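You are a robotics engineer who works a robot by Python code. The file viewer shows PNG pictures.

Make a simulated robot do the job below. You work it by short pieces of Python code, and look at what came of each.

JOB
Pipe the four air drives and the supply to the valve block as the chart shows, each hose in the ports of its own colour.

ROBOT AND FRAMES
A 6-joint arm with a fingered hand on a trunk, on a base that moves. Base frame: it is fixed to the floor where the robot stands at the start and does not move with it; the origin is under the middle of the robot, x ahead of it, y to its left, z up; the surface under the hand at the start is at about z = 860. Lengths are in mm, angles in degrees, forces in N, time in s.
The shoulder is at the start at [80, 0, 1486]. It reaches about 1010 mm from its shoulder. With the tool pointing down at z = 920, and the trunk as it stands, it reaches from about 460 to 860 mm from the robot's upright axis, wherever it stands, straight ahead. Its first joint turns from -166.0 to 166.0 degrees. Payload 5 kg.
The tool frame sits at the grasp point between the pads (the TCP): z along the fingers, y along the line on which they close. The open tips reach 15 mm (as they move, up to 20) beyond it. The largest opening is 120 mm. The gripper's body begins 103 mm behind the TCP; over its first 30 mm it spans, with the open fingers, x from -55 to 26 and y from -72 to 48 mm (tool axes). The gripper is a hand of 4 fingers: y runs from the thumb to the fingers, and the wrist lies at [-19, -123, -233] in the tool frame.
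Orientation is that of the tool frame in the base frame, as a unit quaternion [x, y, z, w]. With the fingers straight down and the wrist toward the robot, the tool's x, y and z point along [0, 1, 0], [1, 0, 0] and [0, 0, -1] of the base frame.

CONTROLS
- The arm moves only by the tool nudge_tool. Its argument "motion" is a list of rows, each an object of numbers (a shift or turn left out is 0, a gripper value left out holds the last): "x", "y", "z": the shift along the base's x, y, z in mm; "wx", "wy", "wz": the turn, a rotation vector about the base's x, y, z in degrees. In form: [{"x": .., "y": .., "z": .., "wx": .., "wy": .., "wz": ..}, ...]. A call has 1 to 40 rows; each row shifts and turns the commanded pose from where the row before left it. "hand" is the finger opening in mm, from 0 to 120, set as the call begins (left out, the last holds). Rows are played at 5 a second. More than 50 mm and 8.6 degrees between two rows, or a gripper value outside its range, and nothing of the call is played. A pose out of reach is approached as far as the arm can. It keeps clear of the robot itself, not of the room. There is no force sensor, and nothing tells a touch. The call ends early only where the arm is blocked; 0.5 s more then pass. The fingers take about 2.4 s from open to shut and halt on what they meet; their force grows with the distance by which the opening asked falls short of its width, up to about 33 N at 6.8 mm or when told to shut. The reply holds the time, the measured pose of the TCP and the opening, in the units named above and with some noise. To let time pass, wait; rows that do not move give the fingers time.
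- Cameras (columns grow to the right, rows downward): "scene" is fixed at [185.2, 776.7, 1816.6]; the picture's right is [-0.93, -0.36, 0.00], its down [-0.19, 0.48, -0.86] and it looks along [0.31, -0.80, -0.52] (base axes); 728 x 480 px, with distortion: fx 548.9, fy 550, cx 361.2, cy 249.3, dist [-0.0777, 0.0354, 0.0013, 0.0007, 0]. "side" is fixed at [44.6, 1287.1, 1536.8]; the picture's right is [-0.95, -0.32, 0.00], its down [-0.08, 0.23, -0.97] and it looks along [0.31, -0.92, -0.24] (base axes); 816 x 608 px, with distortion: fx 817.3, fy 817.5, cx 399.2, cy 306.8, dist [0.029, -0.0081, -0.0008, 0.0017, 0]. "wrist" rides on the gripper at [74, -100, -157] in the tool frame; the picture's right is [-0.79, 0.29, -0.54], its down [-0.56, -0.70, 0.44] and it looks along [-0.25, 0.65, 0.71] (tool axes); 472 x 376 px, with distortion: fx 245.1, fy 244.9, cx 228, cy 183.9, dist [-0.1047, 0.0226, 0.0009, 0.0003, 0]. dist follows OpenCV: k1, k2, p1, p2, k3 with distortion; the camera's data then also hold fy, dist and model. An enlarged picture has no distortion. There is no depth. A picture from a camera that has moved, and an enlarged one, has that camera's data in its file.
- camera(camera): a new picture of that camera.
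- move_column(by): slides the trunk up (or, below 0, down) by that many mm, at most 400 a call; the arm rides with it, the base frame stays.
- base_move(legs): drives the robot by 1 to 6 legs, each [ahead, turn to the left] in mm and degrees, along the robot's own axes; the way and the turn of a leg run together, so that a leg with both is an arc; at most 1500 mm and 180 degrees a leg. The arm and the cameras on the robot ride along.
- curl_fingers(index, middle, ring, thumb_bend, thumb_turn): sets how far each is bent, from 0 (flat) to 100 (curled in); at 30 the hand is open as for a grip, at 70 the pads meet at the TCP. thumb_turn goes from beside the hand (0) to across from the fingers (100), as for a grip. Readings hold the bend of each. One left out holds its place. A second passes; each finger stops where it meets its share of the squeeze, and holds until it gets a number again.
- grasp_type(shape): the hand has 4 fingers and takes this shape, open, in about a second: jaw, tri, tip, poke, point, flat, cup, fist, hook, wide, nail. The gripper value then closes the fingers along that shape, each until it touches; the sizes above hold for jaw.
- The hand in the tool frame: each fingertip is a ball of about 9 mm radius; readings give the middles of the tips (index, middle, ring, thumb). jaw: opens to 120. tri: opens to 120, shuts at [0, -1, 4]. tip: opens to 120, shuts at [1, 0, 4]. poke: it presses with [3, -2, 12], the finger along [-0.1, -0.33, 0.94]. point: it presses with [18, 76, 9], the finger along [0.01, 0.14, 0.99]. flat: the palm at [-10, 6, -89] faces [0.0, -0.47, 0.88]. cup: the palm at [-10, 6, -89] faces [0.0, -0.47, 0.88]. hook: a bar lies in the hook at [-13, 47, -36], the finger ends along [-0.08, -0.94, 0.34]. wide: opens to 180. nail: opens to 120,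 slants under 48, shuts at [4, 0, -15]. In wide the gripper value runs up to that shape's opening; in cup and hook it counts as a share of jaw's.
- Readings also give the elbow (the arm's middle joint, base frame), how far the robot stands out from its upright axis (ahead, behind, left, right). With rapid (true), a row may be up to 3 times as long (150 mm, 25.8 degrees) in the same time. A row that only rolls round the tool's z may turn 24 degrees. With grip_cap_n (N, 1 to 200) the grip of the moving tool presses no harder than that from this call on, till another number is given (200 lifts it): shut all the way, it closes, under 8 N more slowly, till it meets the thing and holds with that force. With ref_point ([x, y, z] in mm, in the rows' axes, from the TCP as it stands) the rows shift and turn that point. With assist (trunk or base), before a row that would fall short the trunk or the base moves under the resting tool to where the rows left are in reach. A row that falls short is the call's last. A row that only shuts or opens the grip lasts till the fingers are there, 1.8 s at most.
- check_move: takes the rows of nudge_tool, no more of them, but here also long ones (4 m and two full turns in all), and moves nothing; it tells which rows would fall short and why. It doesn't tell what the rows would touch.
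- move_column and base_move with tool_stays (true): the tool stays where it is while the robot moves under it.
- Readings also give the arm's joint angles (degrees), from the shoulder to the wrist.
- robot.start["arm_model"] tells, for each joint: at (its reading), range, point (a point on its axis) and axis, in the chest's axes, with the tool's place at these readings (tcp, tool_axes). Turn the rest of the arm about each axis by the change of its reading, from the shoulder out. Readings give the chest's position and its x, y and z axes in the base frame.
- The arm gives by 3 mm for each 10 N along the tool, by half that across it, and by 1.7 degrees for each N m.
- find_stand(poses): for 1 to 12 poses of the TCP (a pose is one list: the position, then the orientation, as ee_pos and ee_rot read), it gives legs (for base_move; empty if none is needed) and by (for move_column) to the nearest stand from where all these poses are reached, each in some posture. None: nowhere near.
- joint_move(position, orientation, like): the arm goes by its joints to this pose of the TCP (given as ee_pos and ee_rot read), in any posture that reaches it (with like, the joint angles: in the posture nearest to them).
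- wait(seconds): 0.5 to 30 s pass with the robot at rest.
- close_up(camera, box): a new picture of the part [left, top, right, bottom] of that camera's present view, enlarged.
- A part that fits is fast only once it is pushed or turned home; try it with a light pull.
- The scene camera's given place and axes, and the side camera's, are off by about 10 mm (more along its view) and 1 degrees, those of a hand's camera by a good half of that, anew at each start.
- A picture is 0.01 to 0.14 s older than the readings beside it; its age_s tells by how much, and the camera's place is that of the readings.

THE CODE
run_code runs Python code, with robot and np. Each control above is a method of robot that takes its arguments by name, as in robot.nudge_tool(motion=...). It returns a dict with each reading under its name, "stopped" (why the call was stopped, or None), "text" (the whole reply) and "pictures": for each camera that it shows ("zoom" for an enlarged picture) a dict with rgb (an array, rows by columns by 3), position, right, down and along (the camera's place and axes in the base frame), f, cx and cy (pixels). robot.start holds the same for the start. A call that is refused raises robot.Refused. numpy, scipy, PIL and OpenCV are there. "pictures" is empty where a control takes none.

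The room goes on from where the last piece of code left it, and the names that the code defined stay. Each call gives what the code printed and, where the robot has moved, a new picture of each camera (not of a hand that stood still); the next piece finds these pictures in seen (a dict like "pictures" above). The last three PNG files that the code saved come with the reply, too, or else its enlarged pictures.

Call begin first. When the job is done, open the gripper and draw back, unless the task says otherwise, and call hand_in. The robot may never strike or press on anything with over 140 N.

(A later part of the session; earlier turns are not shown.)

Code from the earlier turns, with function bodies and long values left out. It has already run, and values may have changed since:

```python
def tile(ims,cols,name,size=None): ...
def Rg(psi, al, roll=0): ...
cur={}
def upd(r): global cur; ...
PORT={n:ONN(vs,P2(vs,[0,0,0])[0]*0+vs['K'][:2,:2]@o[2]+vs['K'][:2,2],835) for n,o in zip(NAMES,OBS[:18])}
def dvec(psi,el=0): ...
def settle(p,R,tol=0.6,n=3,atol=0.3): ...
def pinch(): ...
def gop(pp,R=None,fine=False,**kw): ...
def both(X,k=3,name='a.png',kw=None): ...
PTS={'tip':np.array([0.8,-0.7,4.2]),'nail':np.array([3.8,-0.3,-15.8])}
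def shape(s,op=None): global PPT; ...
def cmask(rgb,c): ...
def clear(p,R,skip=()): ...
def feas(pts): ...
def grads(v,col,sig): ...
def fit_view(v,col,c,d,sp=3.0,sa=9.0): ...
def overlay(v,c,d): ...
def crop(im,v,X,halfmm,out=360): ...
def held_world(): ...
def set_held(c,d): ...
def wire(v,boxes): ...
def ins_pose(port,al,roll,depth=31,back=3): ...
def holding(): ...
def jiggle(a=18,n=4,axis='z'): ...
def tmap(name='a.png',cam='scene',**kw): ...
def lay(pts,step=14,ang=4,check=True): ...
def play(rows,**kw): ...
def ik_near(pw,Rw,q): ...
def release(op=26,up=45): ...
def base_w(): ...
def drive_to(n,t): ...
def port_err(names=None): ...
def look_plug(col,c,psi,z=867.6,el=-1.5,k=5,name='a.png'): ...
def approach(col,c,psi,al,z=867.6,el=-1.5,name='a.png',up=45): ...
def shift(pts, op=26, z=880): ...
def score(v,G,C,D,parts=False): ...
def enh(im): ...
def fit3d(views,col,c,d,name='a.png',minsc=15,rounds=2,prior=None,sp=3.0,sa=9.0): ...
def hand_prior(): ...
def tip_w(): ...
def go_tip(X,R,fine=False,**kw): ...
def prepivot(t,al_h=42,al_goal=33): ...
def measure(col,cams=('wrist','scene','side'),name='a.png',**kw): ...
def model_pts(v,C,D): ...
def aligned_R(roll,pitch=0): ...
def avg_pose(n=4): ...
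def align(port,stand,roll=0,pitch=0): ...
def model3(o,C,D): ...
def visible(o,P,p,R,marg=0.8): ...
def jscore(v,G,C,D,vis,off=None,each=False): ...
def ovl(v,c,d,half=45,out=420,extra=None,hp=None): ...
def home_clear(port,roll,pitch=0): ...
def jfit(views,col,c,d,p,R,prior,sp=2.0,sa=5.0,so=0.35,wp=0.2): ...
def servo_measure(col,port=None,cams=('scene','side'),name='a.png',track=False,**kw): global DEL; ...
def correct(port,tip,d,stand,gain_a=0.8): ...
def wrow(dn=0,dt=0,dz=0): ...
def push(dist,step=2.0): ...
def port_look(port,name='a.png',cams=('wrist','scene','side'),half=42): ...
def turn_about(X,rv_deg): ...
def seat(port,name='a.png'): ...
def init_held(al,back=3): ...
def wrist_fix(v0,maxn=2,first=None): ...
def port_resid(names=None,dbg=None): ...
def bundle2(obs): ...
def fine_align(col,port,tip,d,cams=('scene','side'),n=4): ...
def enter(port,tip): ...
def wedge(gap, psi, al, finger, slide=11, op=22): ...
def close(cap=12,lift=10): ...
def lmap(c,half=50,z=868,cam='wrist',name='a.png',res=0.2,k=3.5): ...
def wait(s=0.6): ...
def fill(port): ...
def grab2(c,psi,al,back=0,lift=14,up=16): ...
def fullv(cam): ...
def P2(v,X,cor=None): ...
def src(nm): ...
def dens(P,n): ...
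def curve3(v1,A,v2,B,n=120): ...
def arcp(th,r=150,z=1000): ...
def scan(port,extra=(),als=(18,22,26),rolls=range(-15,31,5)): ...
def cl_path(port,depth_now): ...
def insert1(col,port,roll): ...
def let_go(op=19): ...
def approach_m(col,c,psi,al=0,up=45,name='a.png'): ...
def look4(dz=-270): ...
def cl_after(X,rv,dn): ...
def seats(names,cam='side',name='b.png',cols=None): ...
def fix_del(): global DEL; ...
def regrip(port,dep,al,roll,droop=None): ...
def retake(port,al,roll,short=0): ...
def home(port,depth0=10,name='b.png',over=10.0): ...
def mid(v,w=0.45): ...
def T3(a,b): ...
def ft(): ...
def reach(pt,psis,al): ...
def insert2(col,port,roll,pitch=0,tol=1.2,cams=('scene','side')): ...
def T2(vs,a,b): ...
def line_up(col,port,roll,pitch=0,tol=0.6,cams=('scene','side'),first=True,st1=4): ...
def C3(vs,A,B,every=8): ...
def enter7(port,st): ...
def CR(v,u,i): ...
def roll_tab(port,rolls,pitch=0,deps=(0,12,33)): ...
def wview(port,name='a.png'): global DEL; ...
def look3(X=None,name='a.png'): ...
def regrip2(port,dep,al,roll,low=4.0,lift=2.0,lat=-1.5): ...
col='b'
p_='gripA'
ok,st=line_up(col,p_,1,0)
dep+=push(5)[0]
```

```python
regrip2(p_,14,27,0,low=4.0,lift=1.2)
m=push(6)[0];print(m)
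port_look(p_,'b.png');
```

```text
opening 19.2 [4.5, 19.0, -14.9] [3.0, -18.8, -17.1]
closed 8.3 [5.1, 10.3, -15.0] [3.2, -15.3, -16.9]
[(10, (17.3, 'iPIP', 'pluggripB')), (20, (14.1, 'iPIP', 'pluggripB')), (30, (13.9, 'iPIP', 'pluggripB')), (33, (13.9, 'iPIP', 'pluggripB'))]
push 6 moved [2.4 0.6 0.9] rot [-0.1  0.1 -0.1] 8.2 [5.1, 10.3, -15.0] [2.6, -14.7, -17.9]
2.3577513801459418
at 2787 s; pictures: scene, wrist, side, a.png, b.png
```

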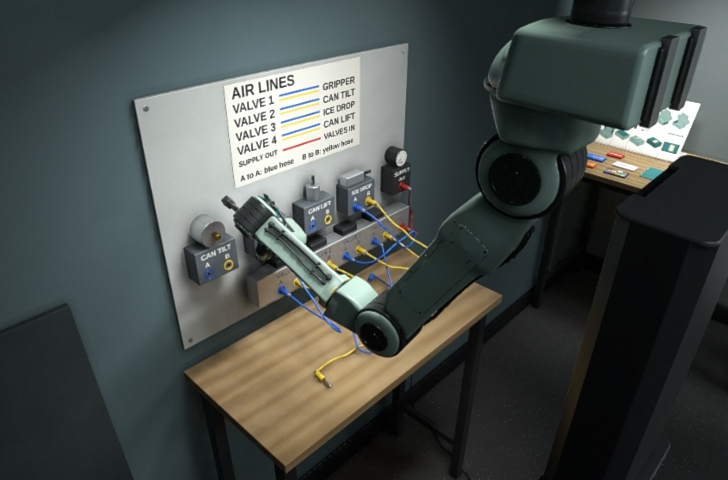

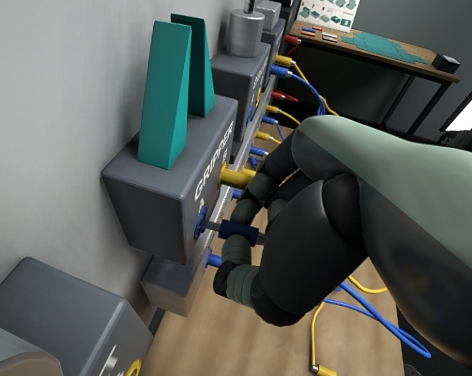

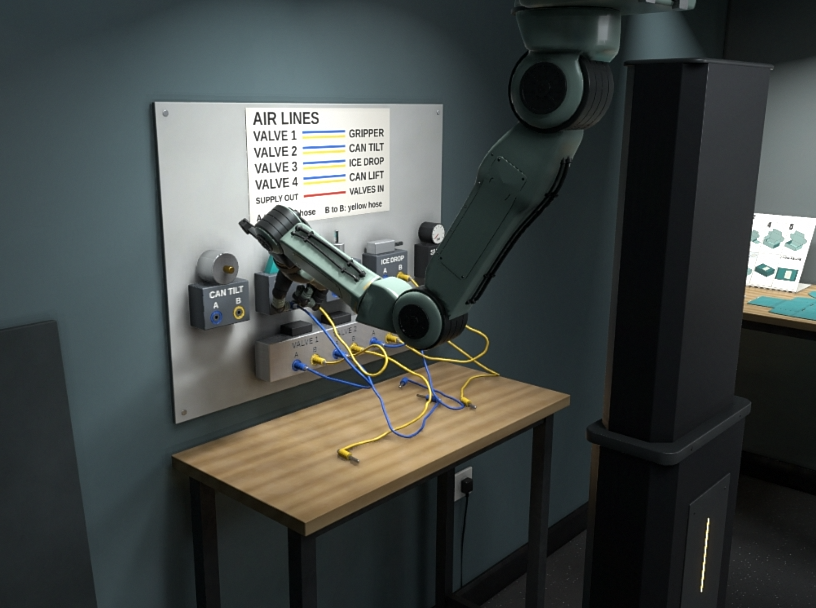

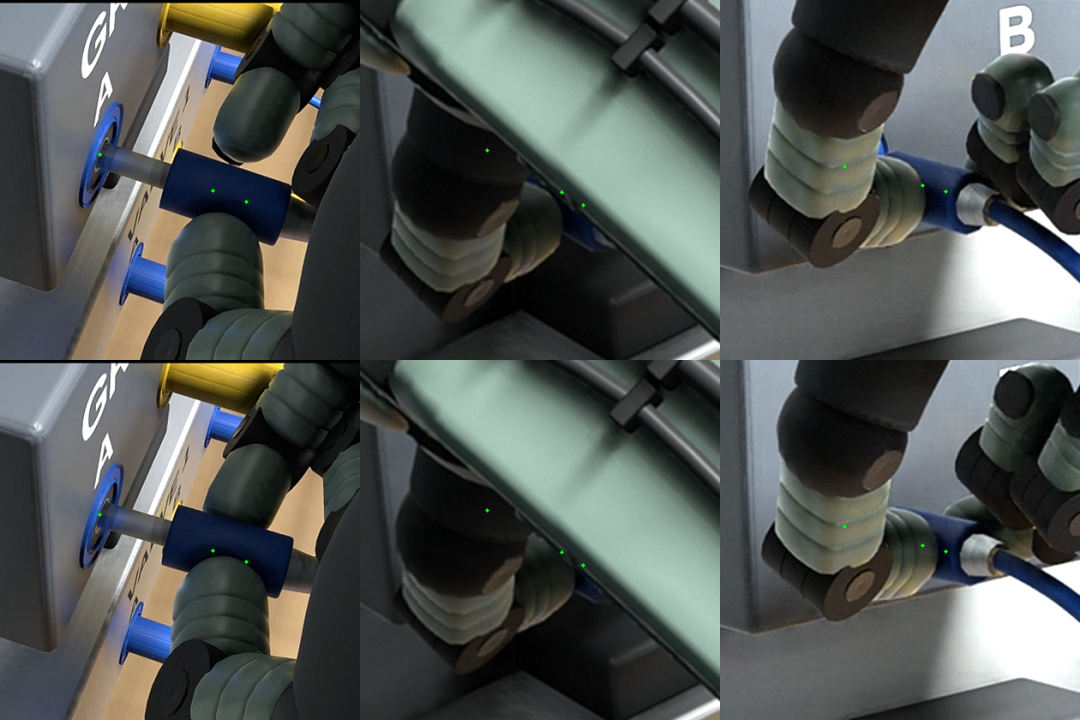

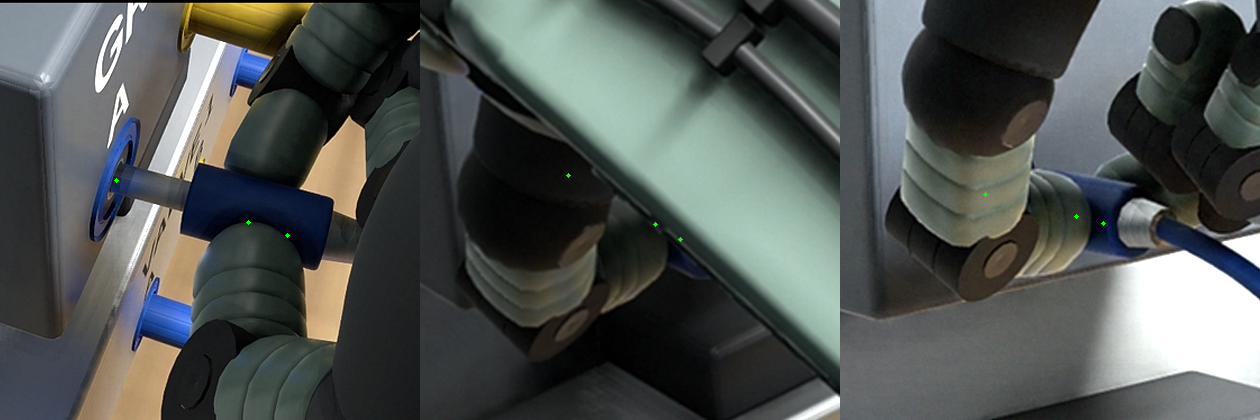

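```python
play([wrow(-3,0.4,-2.0),{}]);wait(0.4)
m=push(5)[0];print(m);port_look(p_,'a.png')
if m>2.5: home(p_,16+m)
```

```text
push 5 moved [3.1 0.4 0.6] rot [ 0. -0. -0.] 8.4 [5.1, 10.3, -15.0] [2.3, -14.9, -16.9]
3.108345711700622
push 6.534992572979626 moved [2.2 1.1 0.7] rot [ 0.  -0.1 -0.1] 8.6 [5.9, 10.9, -14.8] [2.4, -14.9, -17.7]
push 4.356661715319752 moved [ 4.8  0.  -2.1] rot [0. 0. 0.] 8.8 [5.0, 10.7, -15.5] [2.5, -14.9, -17.5]
push 4.0 moved [ 5.  -0.6  0.2] rot [ 0.   0.  -0.1] 8.7 [5.0, 10.7, -15.5] [2.5, -14.9, -17.5]
push 3.0 moved [1.2 0.3 0.7] rot [0. 0. 0.] 8.7 [5.0, 10.7, -15.5] [2.5, -14.9, -17.5]
push 3.0 moved [ 1.2 -0.5  0. ] rot [ 0.  -0.1  0. ] 8.9 [5.0, 10.7, -15.5] [1.4, -14.7, -18.2]
travel 14.3 lag 6.6
push -10.094480683720917 moved [-0.9  0.7  1.2] rot [0.  0.2 0.1] 7.9 [5.8, 11.0, -15.1] [2.3, -14.5, -16.9]
push 2.0 moved [0.2 0.1 0. ] rot [0. 0. 0.] 7.9 [6.1, 11.7, -15.0] [2.3, -14.5, -16.9]
at 2799 s; pictures: scene, wrist, side, a.png, b.png
```

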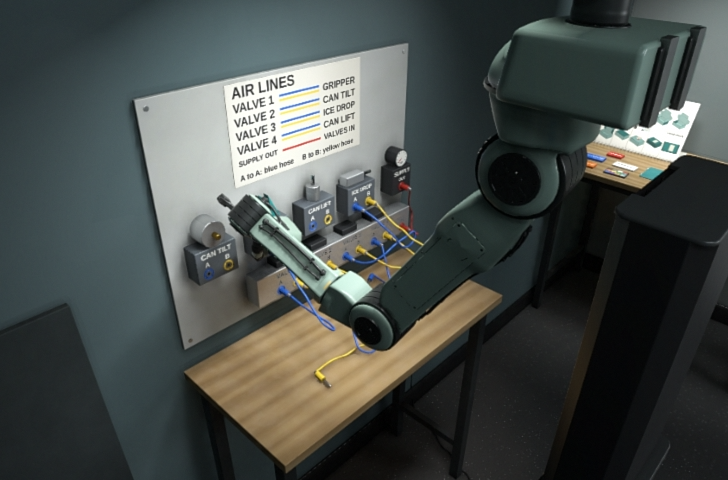

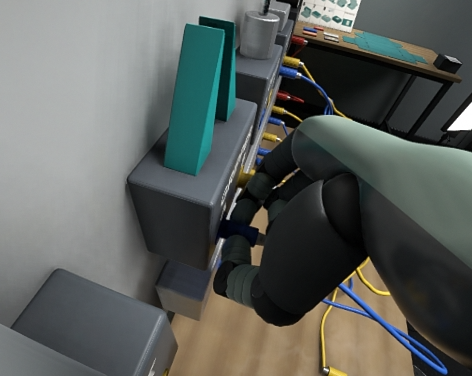

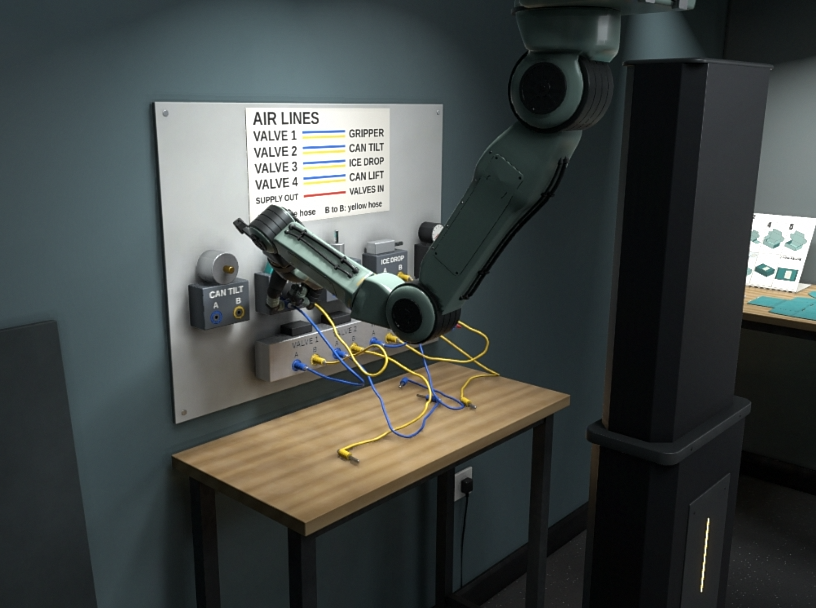

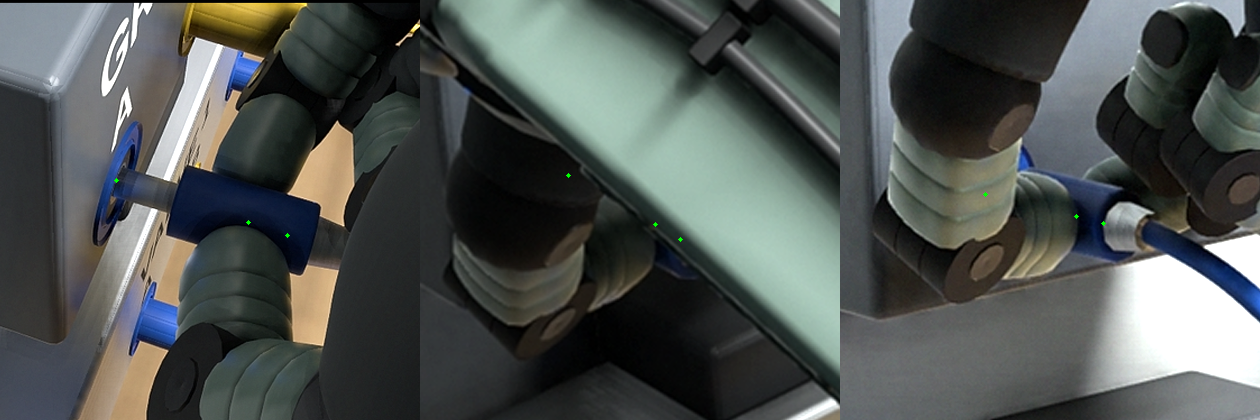

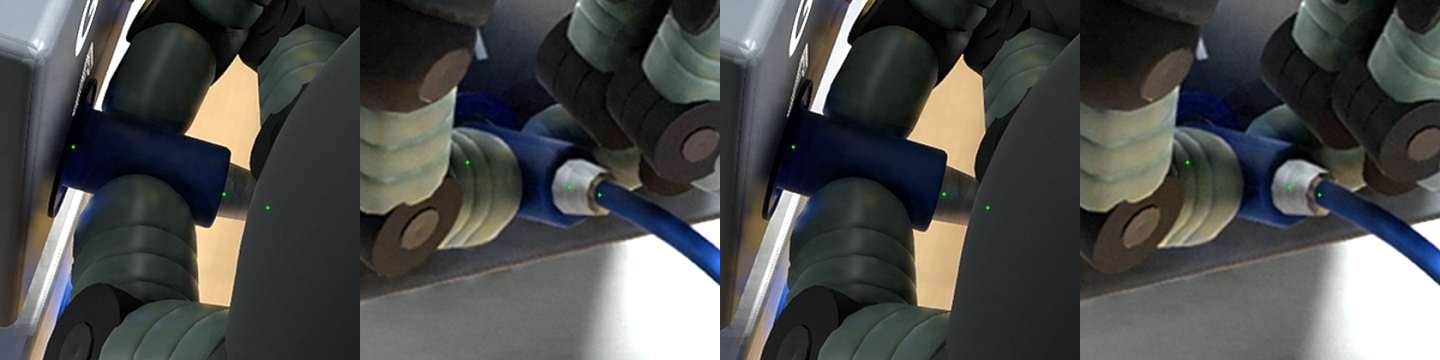

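```python
let_go();fill(p_)
gop([650,130,1270],Rg(20,30))
upd(robot.base_move(legs=[[-55,0]]))
gop([560,-60,1290],Rg(55,25));wait(0.5)
seats(['gripA','gripB','V1A'],'side','b.png')
tmap(c=(660,-70),half=(420,215),res=0.6)
vs=both([680,-60,980],2.6,'c.png')
```

```text
opening 18.5 [4.8, 16.0, -16.0] [2.0, -19.0, -17.3]
at 2809 s; pictures: scene, wrist, side, b.png, a.png, c.png
```

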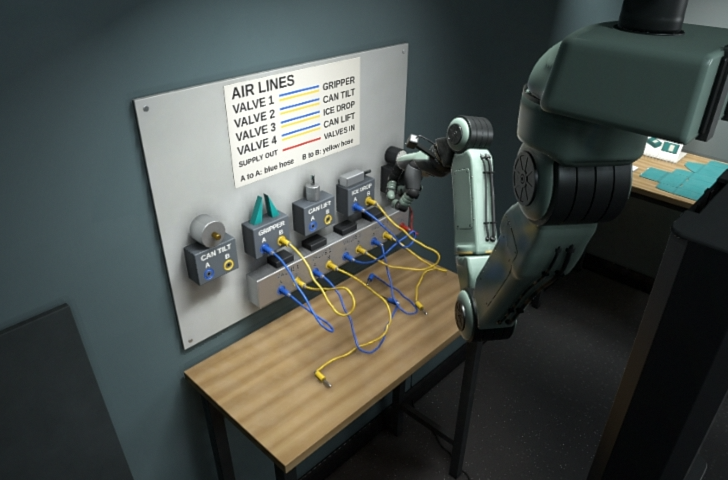

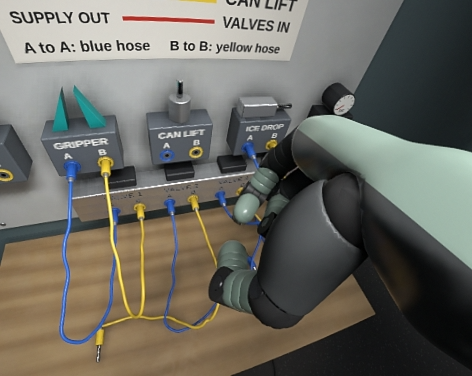

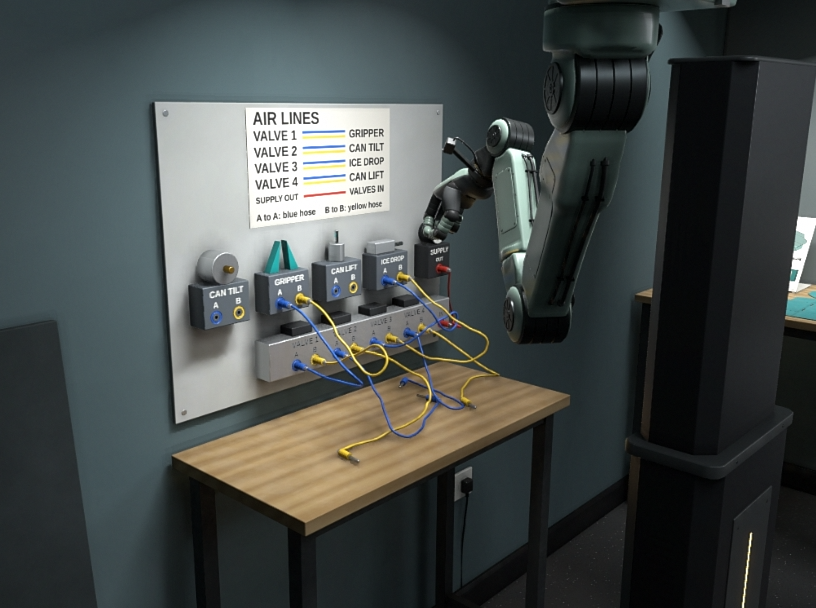

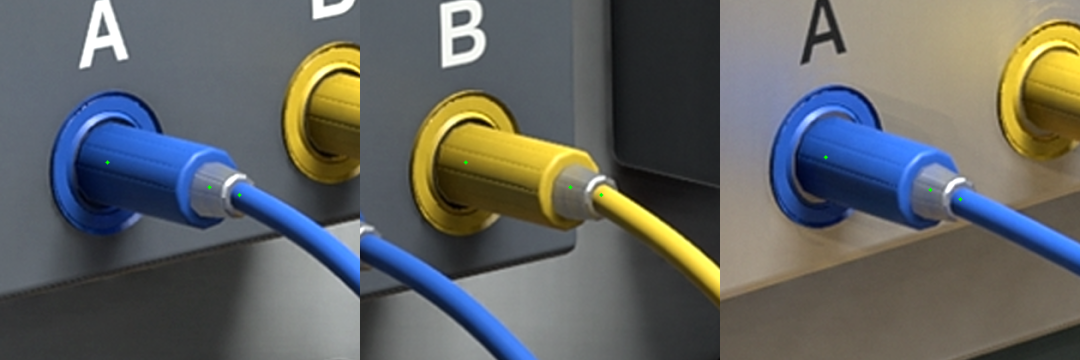

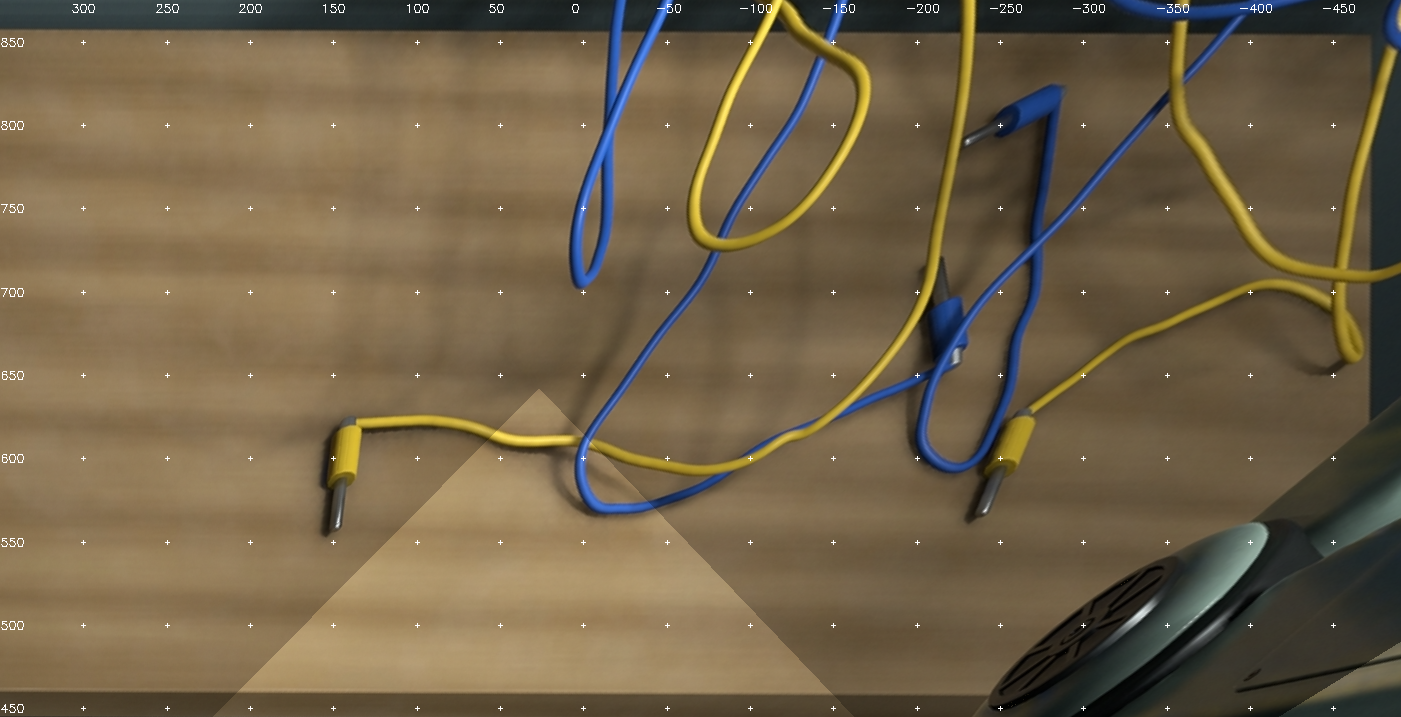

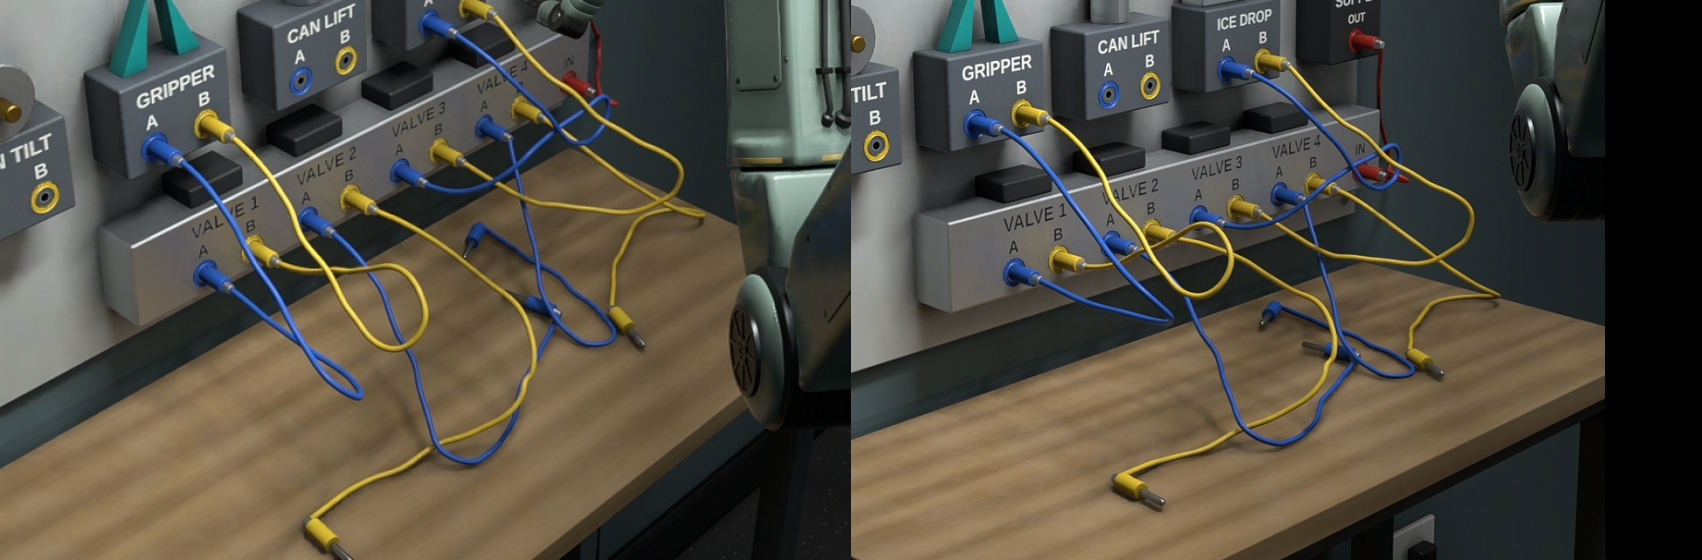

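```python
print(T2(vs,(360,398),(1172,320)),T2(vs,(405,349),(1205,296)),T2(vs,(415,280),(1218,224)))
Ca=C3(vs,[(185,163),(215,195),(240,245),(270,292),(295,340),(325,378),(358,398)],[(1003,131),(1050,170),(1085,215),(1110,245),(1140,277),(1162,300),(1172,319)],every=15)
Cb=C3(vs,[(235,290),(270,316),(310,345),(345,368),(362,390)],[(1040,280),(1070,299),(1110,315),(1145,322),(1171,320)],every=15)
```

```text
(array([ 572.,  122., 1013.]), array([0.9, 0.9])) (array([ 594.,   56., 1012.]), array([2.3, 2.3])) (array([ 594.,   41., 1072.]), array([0.9, 0.9]))
[[777, 117, 1134], [746, 116, 1121], [701, 136, 1120], [669, 146, 1109], [644, 148, 1093], [611, 161, 1086], [583, 166, 1074], [563, 162, 1058], [559, 142, 1035]]
[[777, 78, 990], [765, 72, 982], [750, 69, 976], [727, 70, 976], [705, 71, 975], [680, 74, 977], [655, 78, 981], [626, 87, 990], [590, 106, 1004]]
at 2809 s; pictures: none, as the robot has not moved
```

```python
R=Rg(85,0,-3)
P=[([500,60,1200],Rg(75,15)),([490,120,1000],Rg(85,5))]
feas(P)
for x,r in P: gop(x,r)
shape('point');PTS['point']=np.array(cur['fingertips'][0],float);PPT=PTS['point'];print(pinch())
feas([([545,120,915],R),([572,126,871],R),([636,165,871],R),([540,165,871],R)])
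gop([545,120,915],R,step=15);wait(0.4)
lmap([595,145],60,res=0.22,k=2.8,name='a.png');
```

```text
[ 500   60 1200] margin 4 jump 3 [  28.    5.    0.  137.   21. -107.    4.] (224.1, 'iPIP', 'lifttop')
[ 490  120 1000] margin 6 jump 5 [ 15. -12.   0. 119.  11. -71. -10.] (154.6, 'rPIP', 'table')
[566.019 127.875 985.801]
[545 120 915] margin 0 jump 6 [ 15. -18.   0. 110.   9. -53. -14.] (84.8, 'rDIP', 'table')
[572 126 871] margin 2 jump 5 [ 12. -14.   0. 100.   7. -47. -11.] (40.8, 'rDIP', 'table')
[636 165 871] margin 7 jump 5 [  3.  -6.   0.  92.  -1. -47.   1.] (40.8, 'rDIP', 'table')
[540 165 871] margin -1 jump 3 [  5. -19.   0. 104.   1. -45.  -1.] (40.8, 'rDIP', 'table')
Traceback (most recent call last):
  File "code373", line 7, in <module>
    gop([545,120,915],R,step=15);wait(0.4)
    ~~~^^^^^^^^^^^^^^^^^^^^^^^^^
  File "code17", line 15, in gop
    r=go(p,R,**kw)
  File "code29", line 27, in go
    r=play(rows_of(path,p0,R0),**kw)
  File "code43", line 5, in play
    if 'fall short' in t.split('\n')[0] and t.startswith('would'): raise Exception(t.split('\n')[0][-260:])
                                                                   ^^^^^^^^^^^^^^^^^^^^^^^^^^^^^^^^^^^^^^^^
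Exception: would fall short: row 6 (row 6: the arm would meet the robot's body; short by 12.0 mm and 1.0 degrees; the last pose is in reach with the trunk moved by -150.0 mm; with assist the robot looks for a place from which the rows are in reach)
at 2815 s; pictures: scene, wrist, side
```

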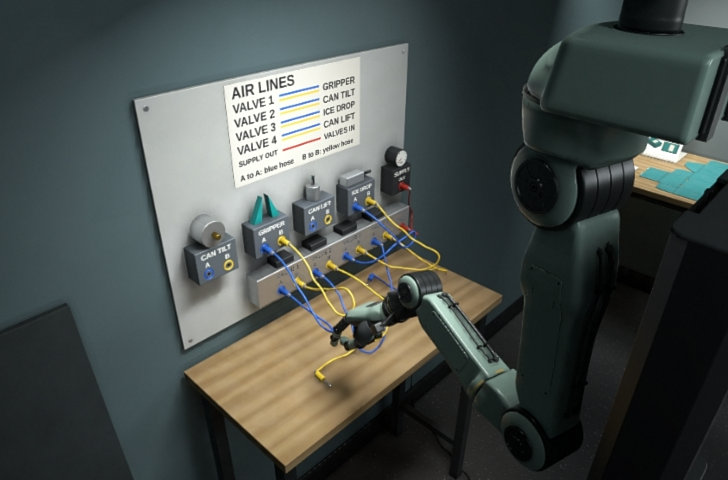

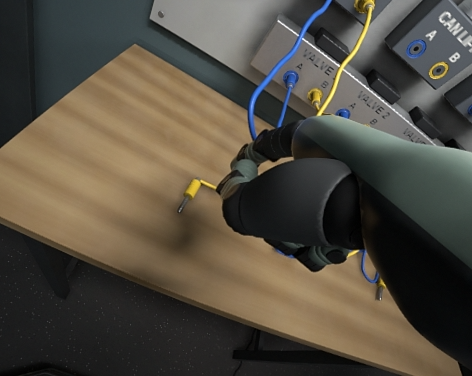

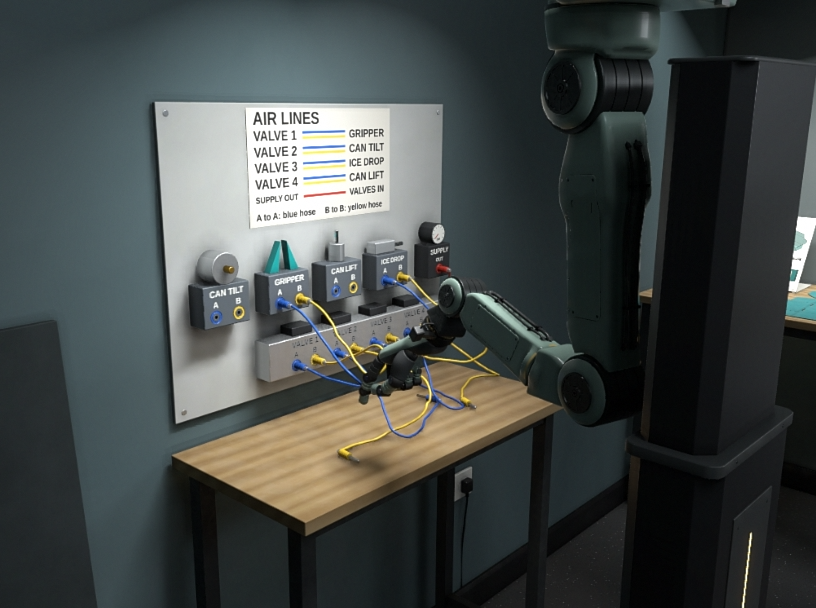

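```python
upd(robot.base_move(legs=[[-75,0]],tool_stays=True));print(base_w())
feas([([545,120,915],R),([572,126,871],R),([636,165,871],R),([540,165,871],R)])
gop([545,120,915],R,step=15);wait(0.4)
lmap([595,145],60,res=0.22,k=2.8,name='a.png');
```

```text
(np.float64(-68.27090036114029), np.float64(171.96899186736908), np.float64(-1.1409527600453373))
[545 120 915] margin 11 jump 6 [ 11.  -7.   0. 101.   6. -54.  -9.] (84.8, 'rDIP', 'table')
[572 126 871] margin 13 jump 6 [  9.  -3.   0.  90.   5. -47.  -7.] (40.8, 'rDIP', 'table')
[636 165 871] margin 18 jump 4 [  2.   5.   0.  80.  -1. -45.   2.] (40.8, 'rDIP', 'table')
[540 165 871] margin 10 jump 4 [  4.  -8.   0.  95.  -0. -47.   1.] (40.8, 'rDIP', 'table')
at 2819 s; pictures: scene, wrist, side, a.png
```

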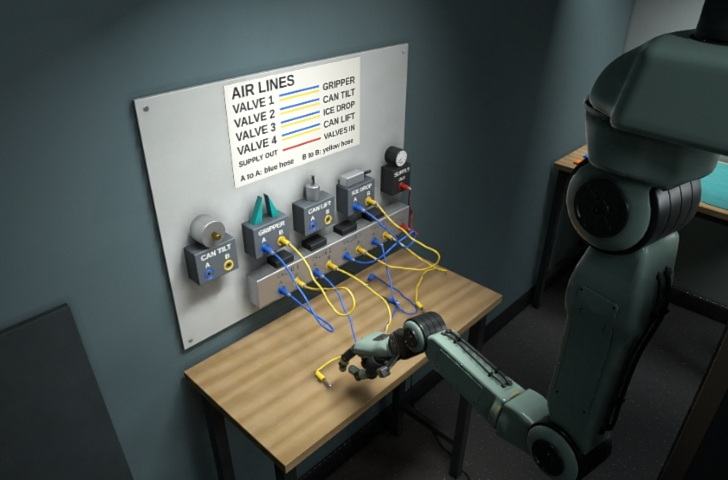

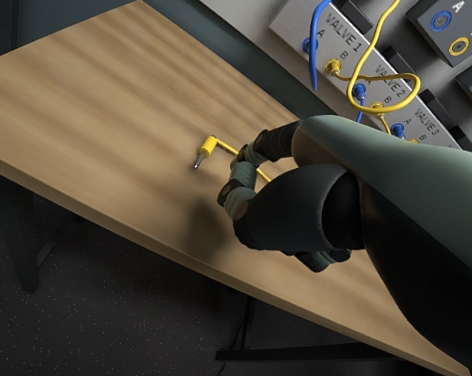

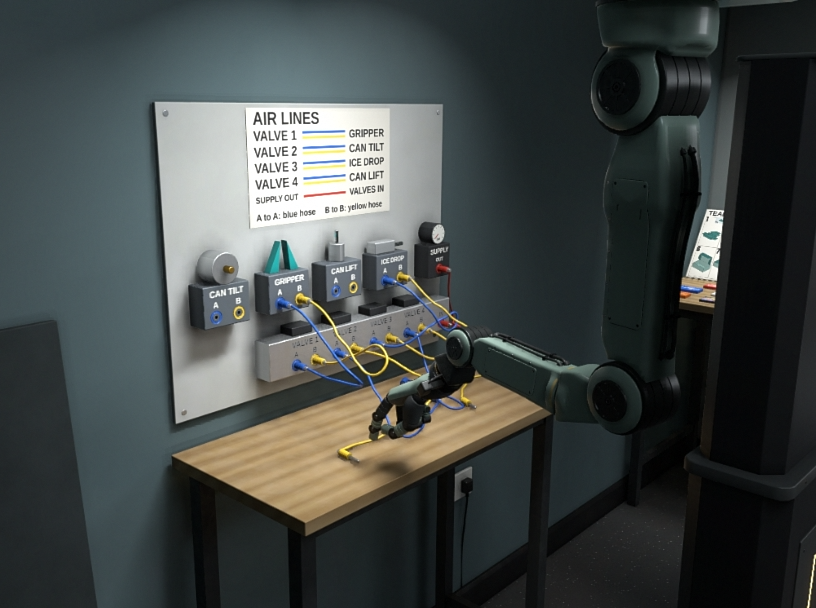

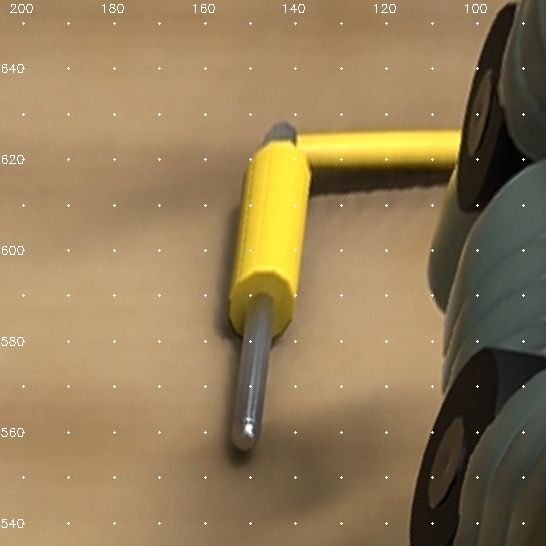

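```python
gop([573,129,893],R,fine=True);gop([573,129,870.5],R,step=6,fine=True)
h=np.array([623,142.])
lay([(np.r_[h+52*dvec(a)[:2],870.3],R) for a in (180,165,150,135,120,112)],step=4);wait(0.3)
gop(pinch()+[-8,-3,0],step=5);gop(pinch()+[-25,-35,35],step=8);wait(0.6)
lmap([610,165],60,res=0.22,k=2.8,name='a.png');
```

```text
at 2833 s; pictures: scene, wrist, side, a.png
```

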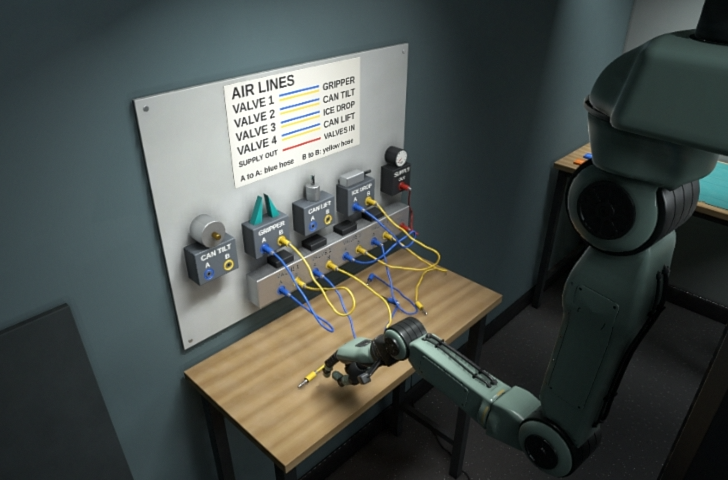

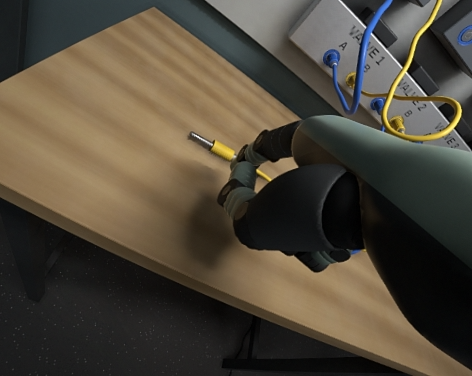

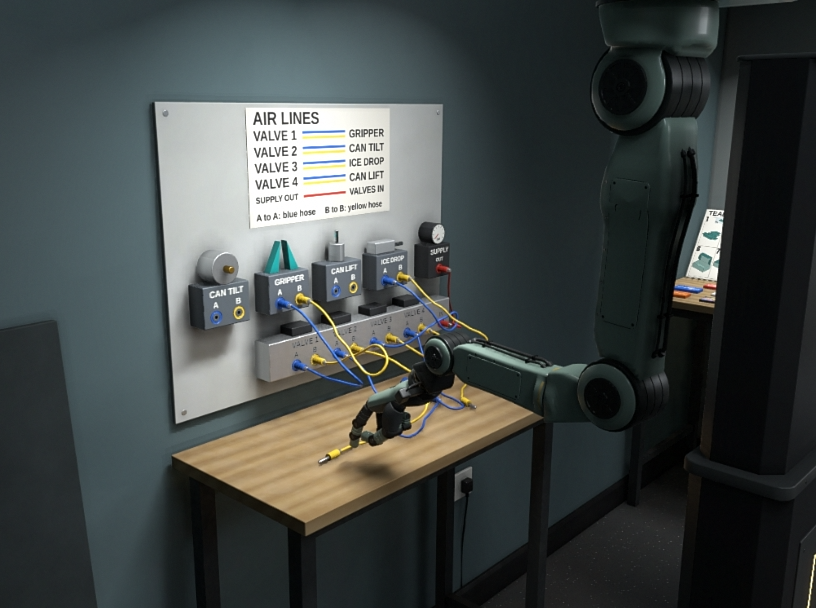

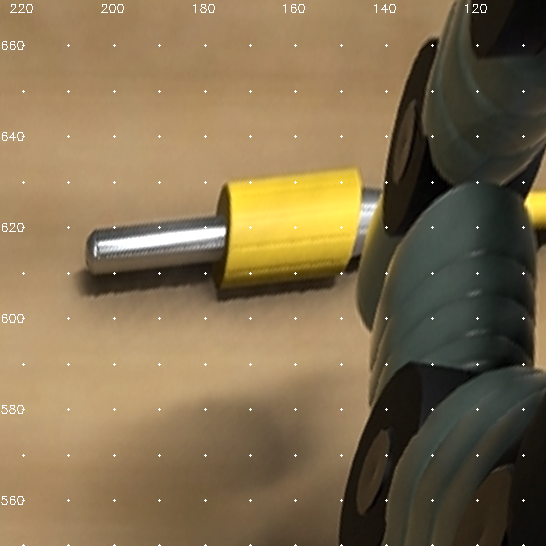

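```python
gop([643,156,896],R,step=10,fine=True);gop([643,156,871],R,step=6,fine=True)
gop([562,156,871],R,step=4);wait(1.0)
gop([566,156,871],R,step=2);wait(0.5);gop([574,156,871],R,step=2);wait(1.0)
a=lmap([560,160],50,res=0.22,k=2.8,name=None)
gop(pinch()+[0,0,30],step=6);gop([540,125,912],R,step=8);wait(1)
b=lmap([570,160],50,res=0.22,k=2.8,name=None);tile([a,b],2,'a.png',454)
```

```text
at 2853 s; pictures: scene, wrist, side, a.png
```

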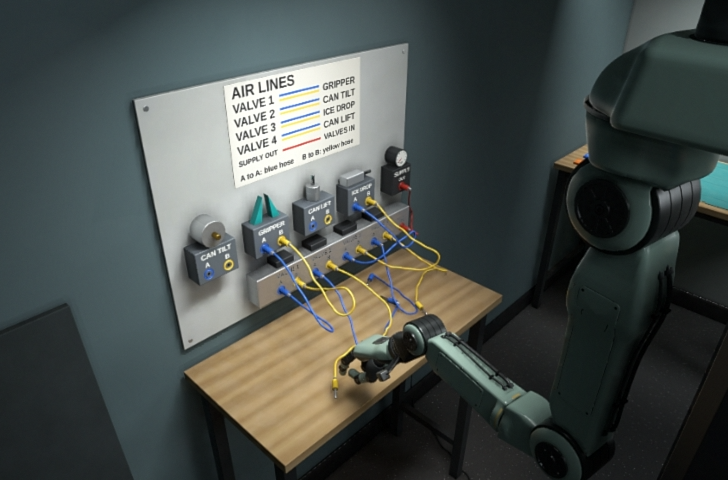

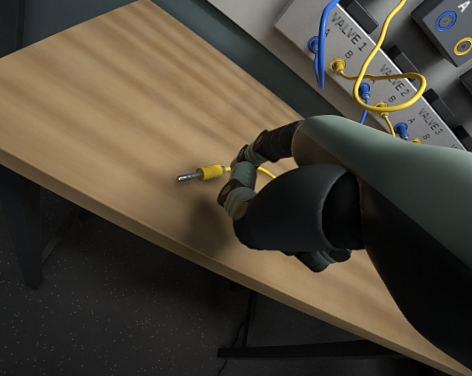

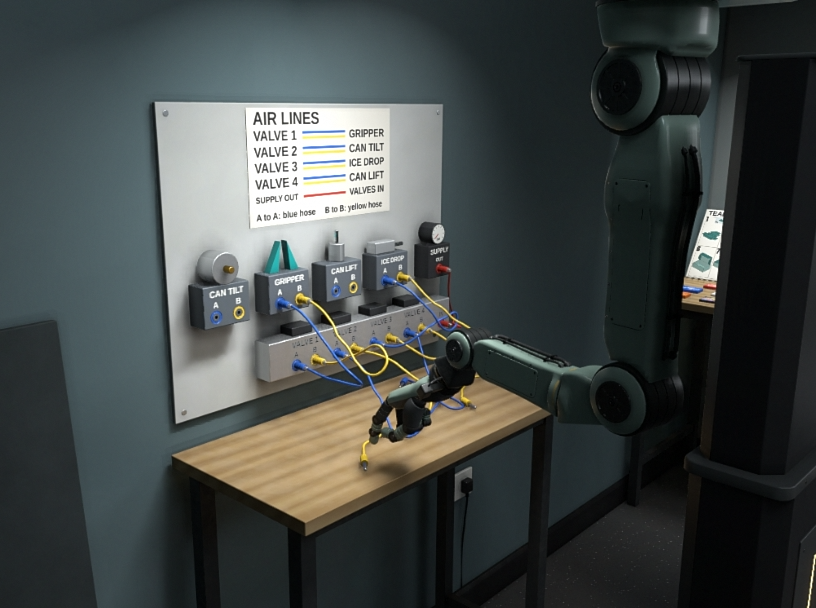

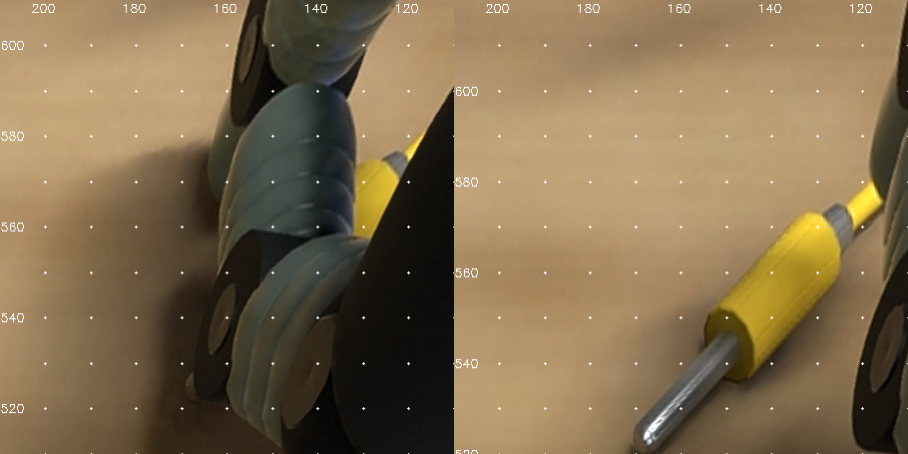

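```python
h=np.array([573,123.])
a0=np.r_[h+52*dvec(158)[:2],0]
gop(a0+[0,0,895],R,fine=True);gop(a0+[0,0,870.5],R,step=6,fine=True)
lay([(np.r_[h+52*dvec(a)[:2],870.3],R) for a in (145,130,116)],step=4);wait(0.3)
gop(pinch()+[-8,-3,0],step=5);gop(pinch()+[-12,-35,40],step=8);wait(0.6)
lmap([565,150],50,res=0.22,k=2.8,name='a.png');
```

```text
at 2865 s; pictures: scene, wrist, side, a.png
```

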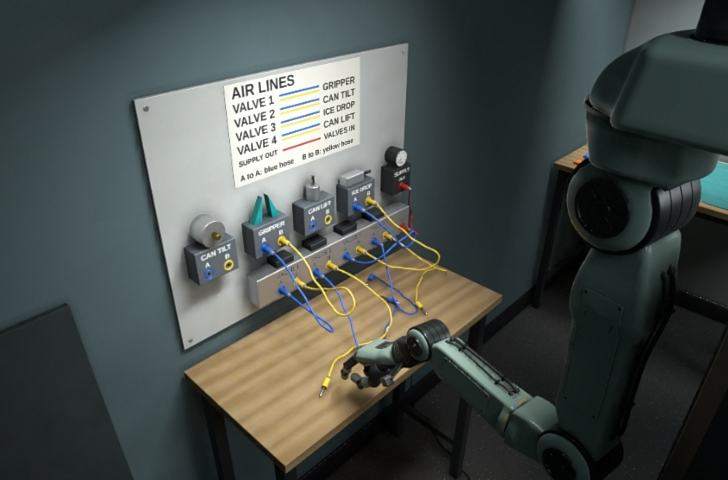

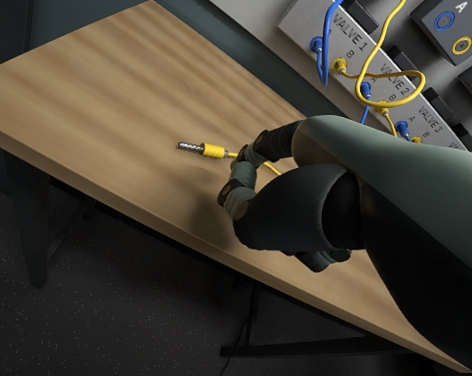

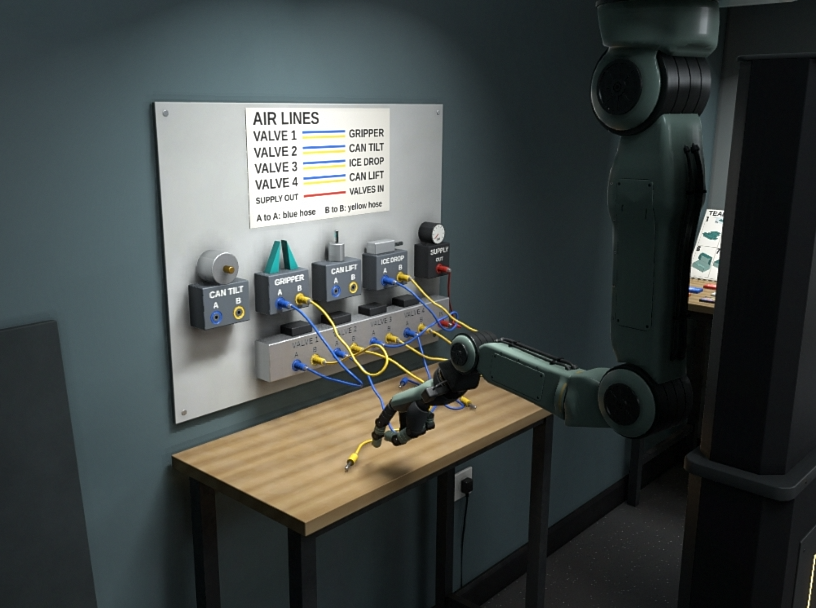

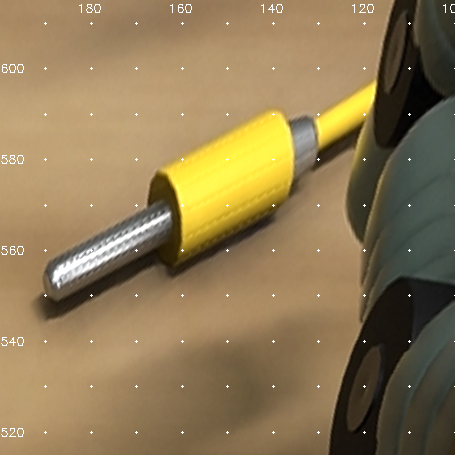

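```python
col='y';p_='tiltB'
c,psi=look_plug(col,[573,151],119,name='a.png')
gop([545,175,950],Rg(95,10),step=12)
shape('nail',26)
R=Rg(psi,20);g=c-3*dvec(psi);g[2]=869.6
feas([(g+50*dvec(psi)+[-10,0,35],R),(g+[0,0,12],R),(g,R)])
gop(g+50*dvec(psi)+[-10,0,35],R,step=12);gop(g+25*dvec(psi)+[0,0,22],R,step=8,fine=True)
gop(g+[0,0,14],R,step=6,fine=True);wait(0.3)
lmap(c[:2],45,res=0.2,k=3.5,name='b.png');
```

```text
plug [573.9 151.7 867.6 116.7  -1.5] err 0.23
opening 26.7 [3.4, 21.5, -14.7] [3.0, -23.8, -16.0]
[543. 194. 905.] margin 17 jump 9 [ 13.  16.   0.  67.  40. -69. -44.] (47.4, 'rPIP', 'table')
[575. 149. 882.] margin 38 jump 10 [ 17.  25.   0.  49.  43. -64. -54.] (24.4, 'rPIP', 'table')
[575. 149. 870.] margin 42 jump 4 [ 17.  27.   0.  44.  44. -62. -56.] (12.4, 'rPIP', 'table')
at 2880 s; pictures: scene, wrist, side, a.png, b.png
```

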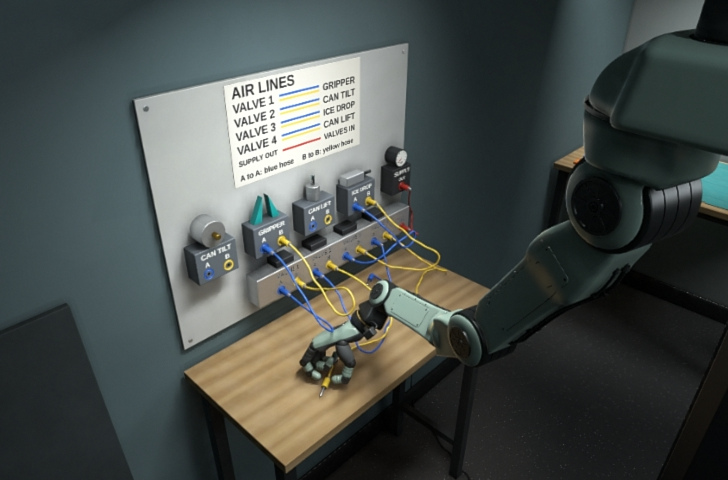

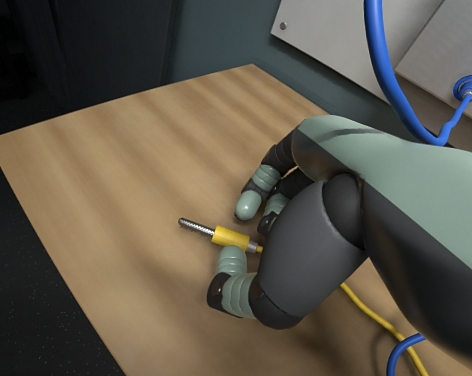

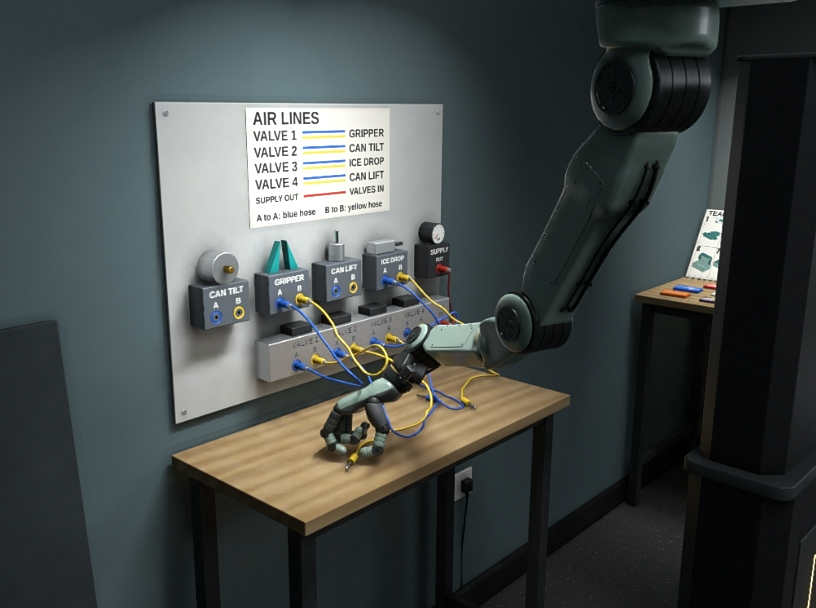

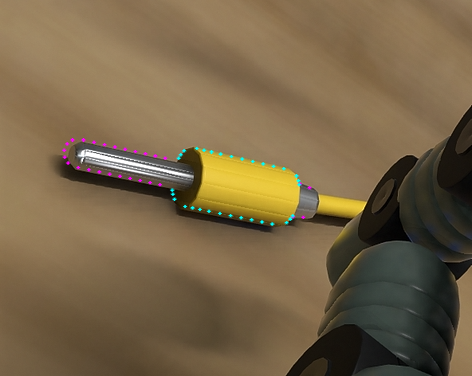

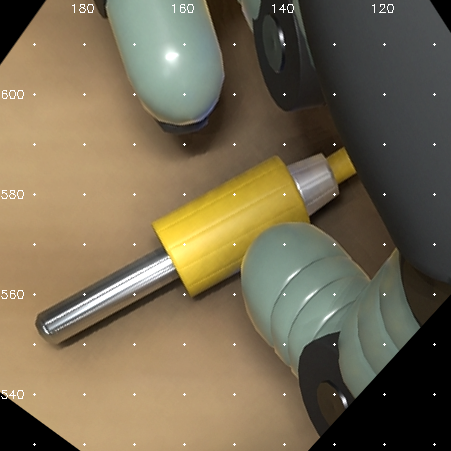

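```python
gop(g+[0,0,6],R,step=5);settle(g+[0,0,6]-R@PPT,R,n=2)
play([dict(z=-3.5),dict(z=-3.5),{}]);print('down',(pinch()-g).round(1));close(200,14);init_held(20)
P=[([560,200,890],Rg(105,20)),([570,245,930],Rg(70,22))]
feas(P);lay(P,step=7);wait(0.4);print(cur['opening'])
vs=both([640,80,950],2.8,'a.png')
```

```text
down [ 2.3 -2.   0.4]
closed 8.9 [5.6, 11.0, -15.0] [2.6, -15.8, -17.3]
lifted 7.8
[560 200 890] margin 32 jump 11 [ 11.  14.   0.  68.  37. -59. -33.] (28.6, 'rPIP', 'table')
[570 245 930] margin 22 jump 12 [ -4.   4.   0.  86.   3. -49.  29.] (39.3, 'rPIP', 'table')
7.0
at 2891 s; pictures: scene, wrist, side, a.png
```

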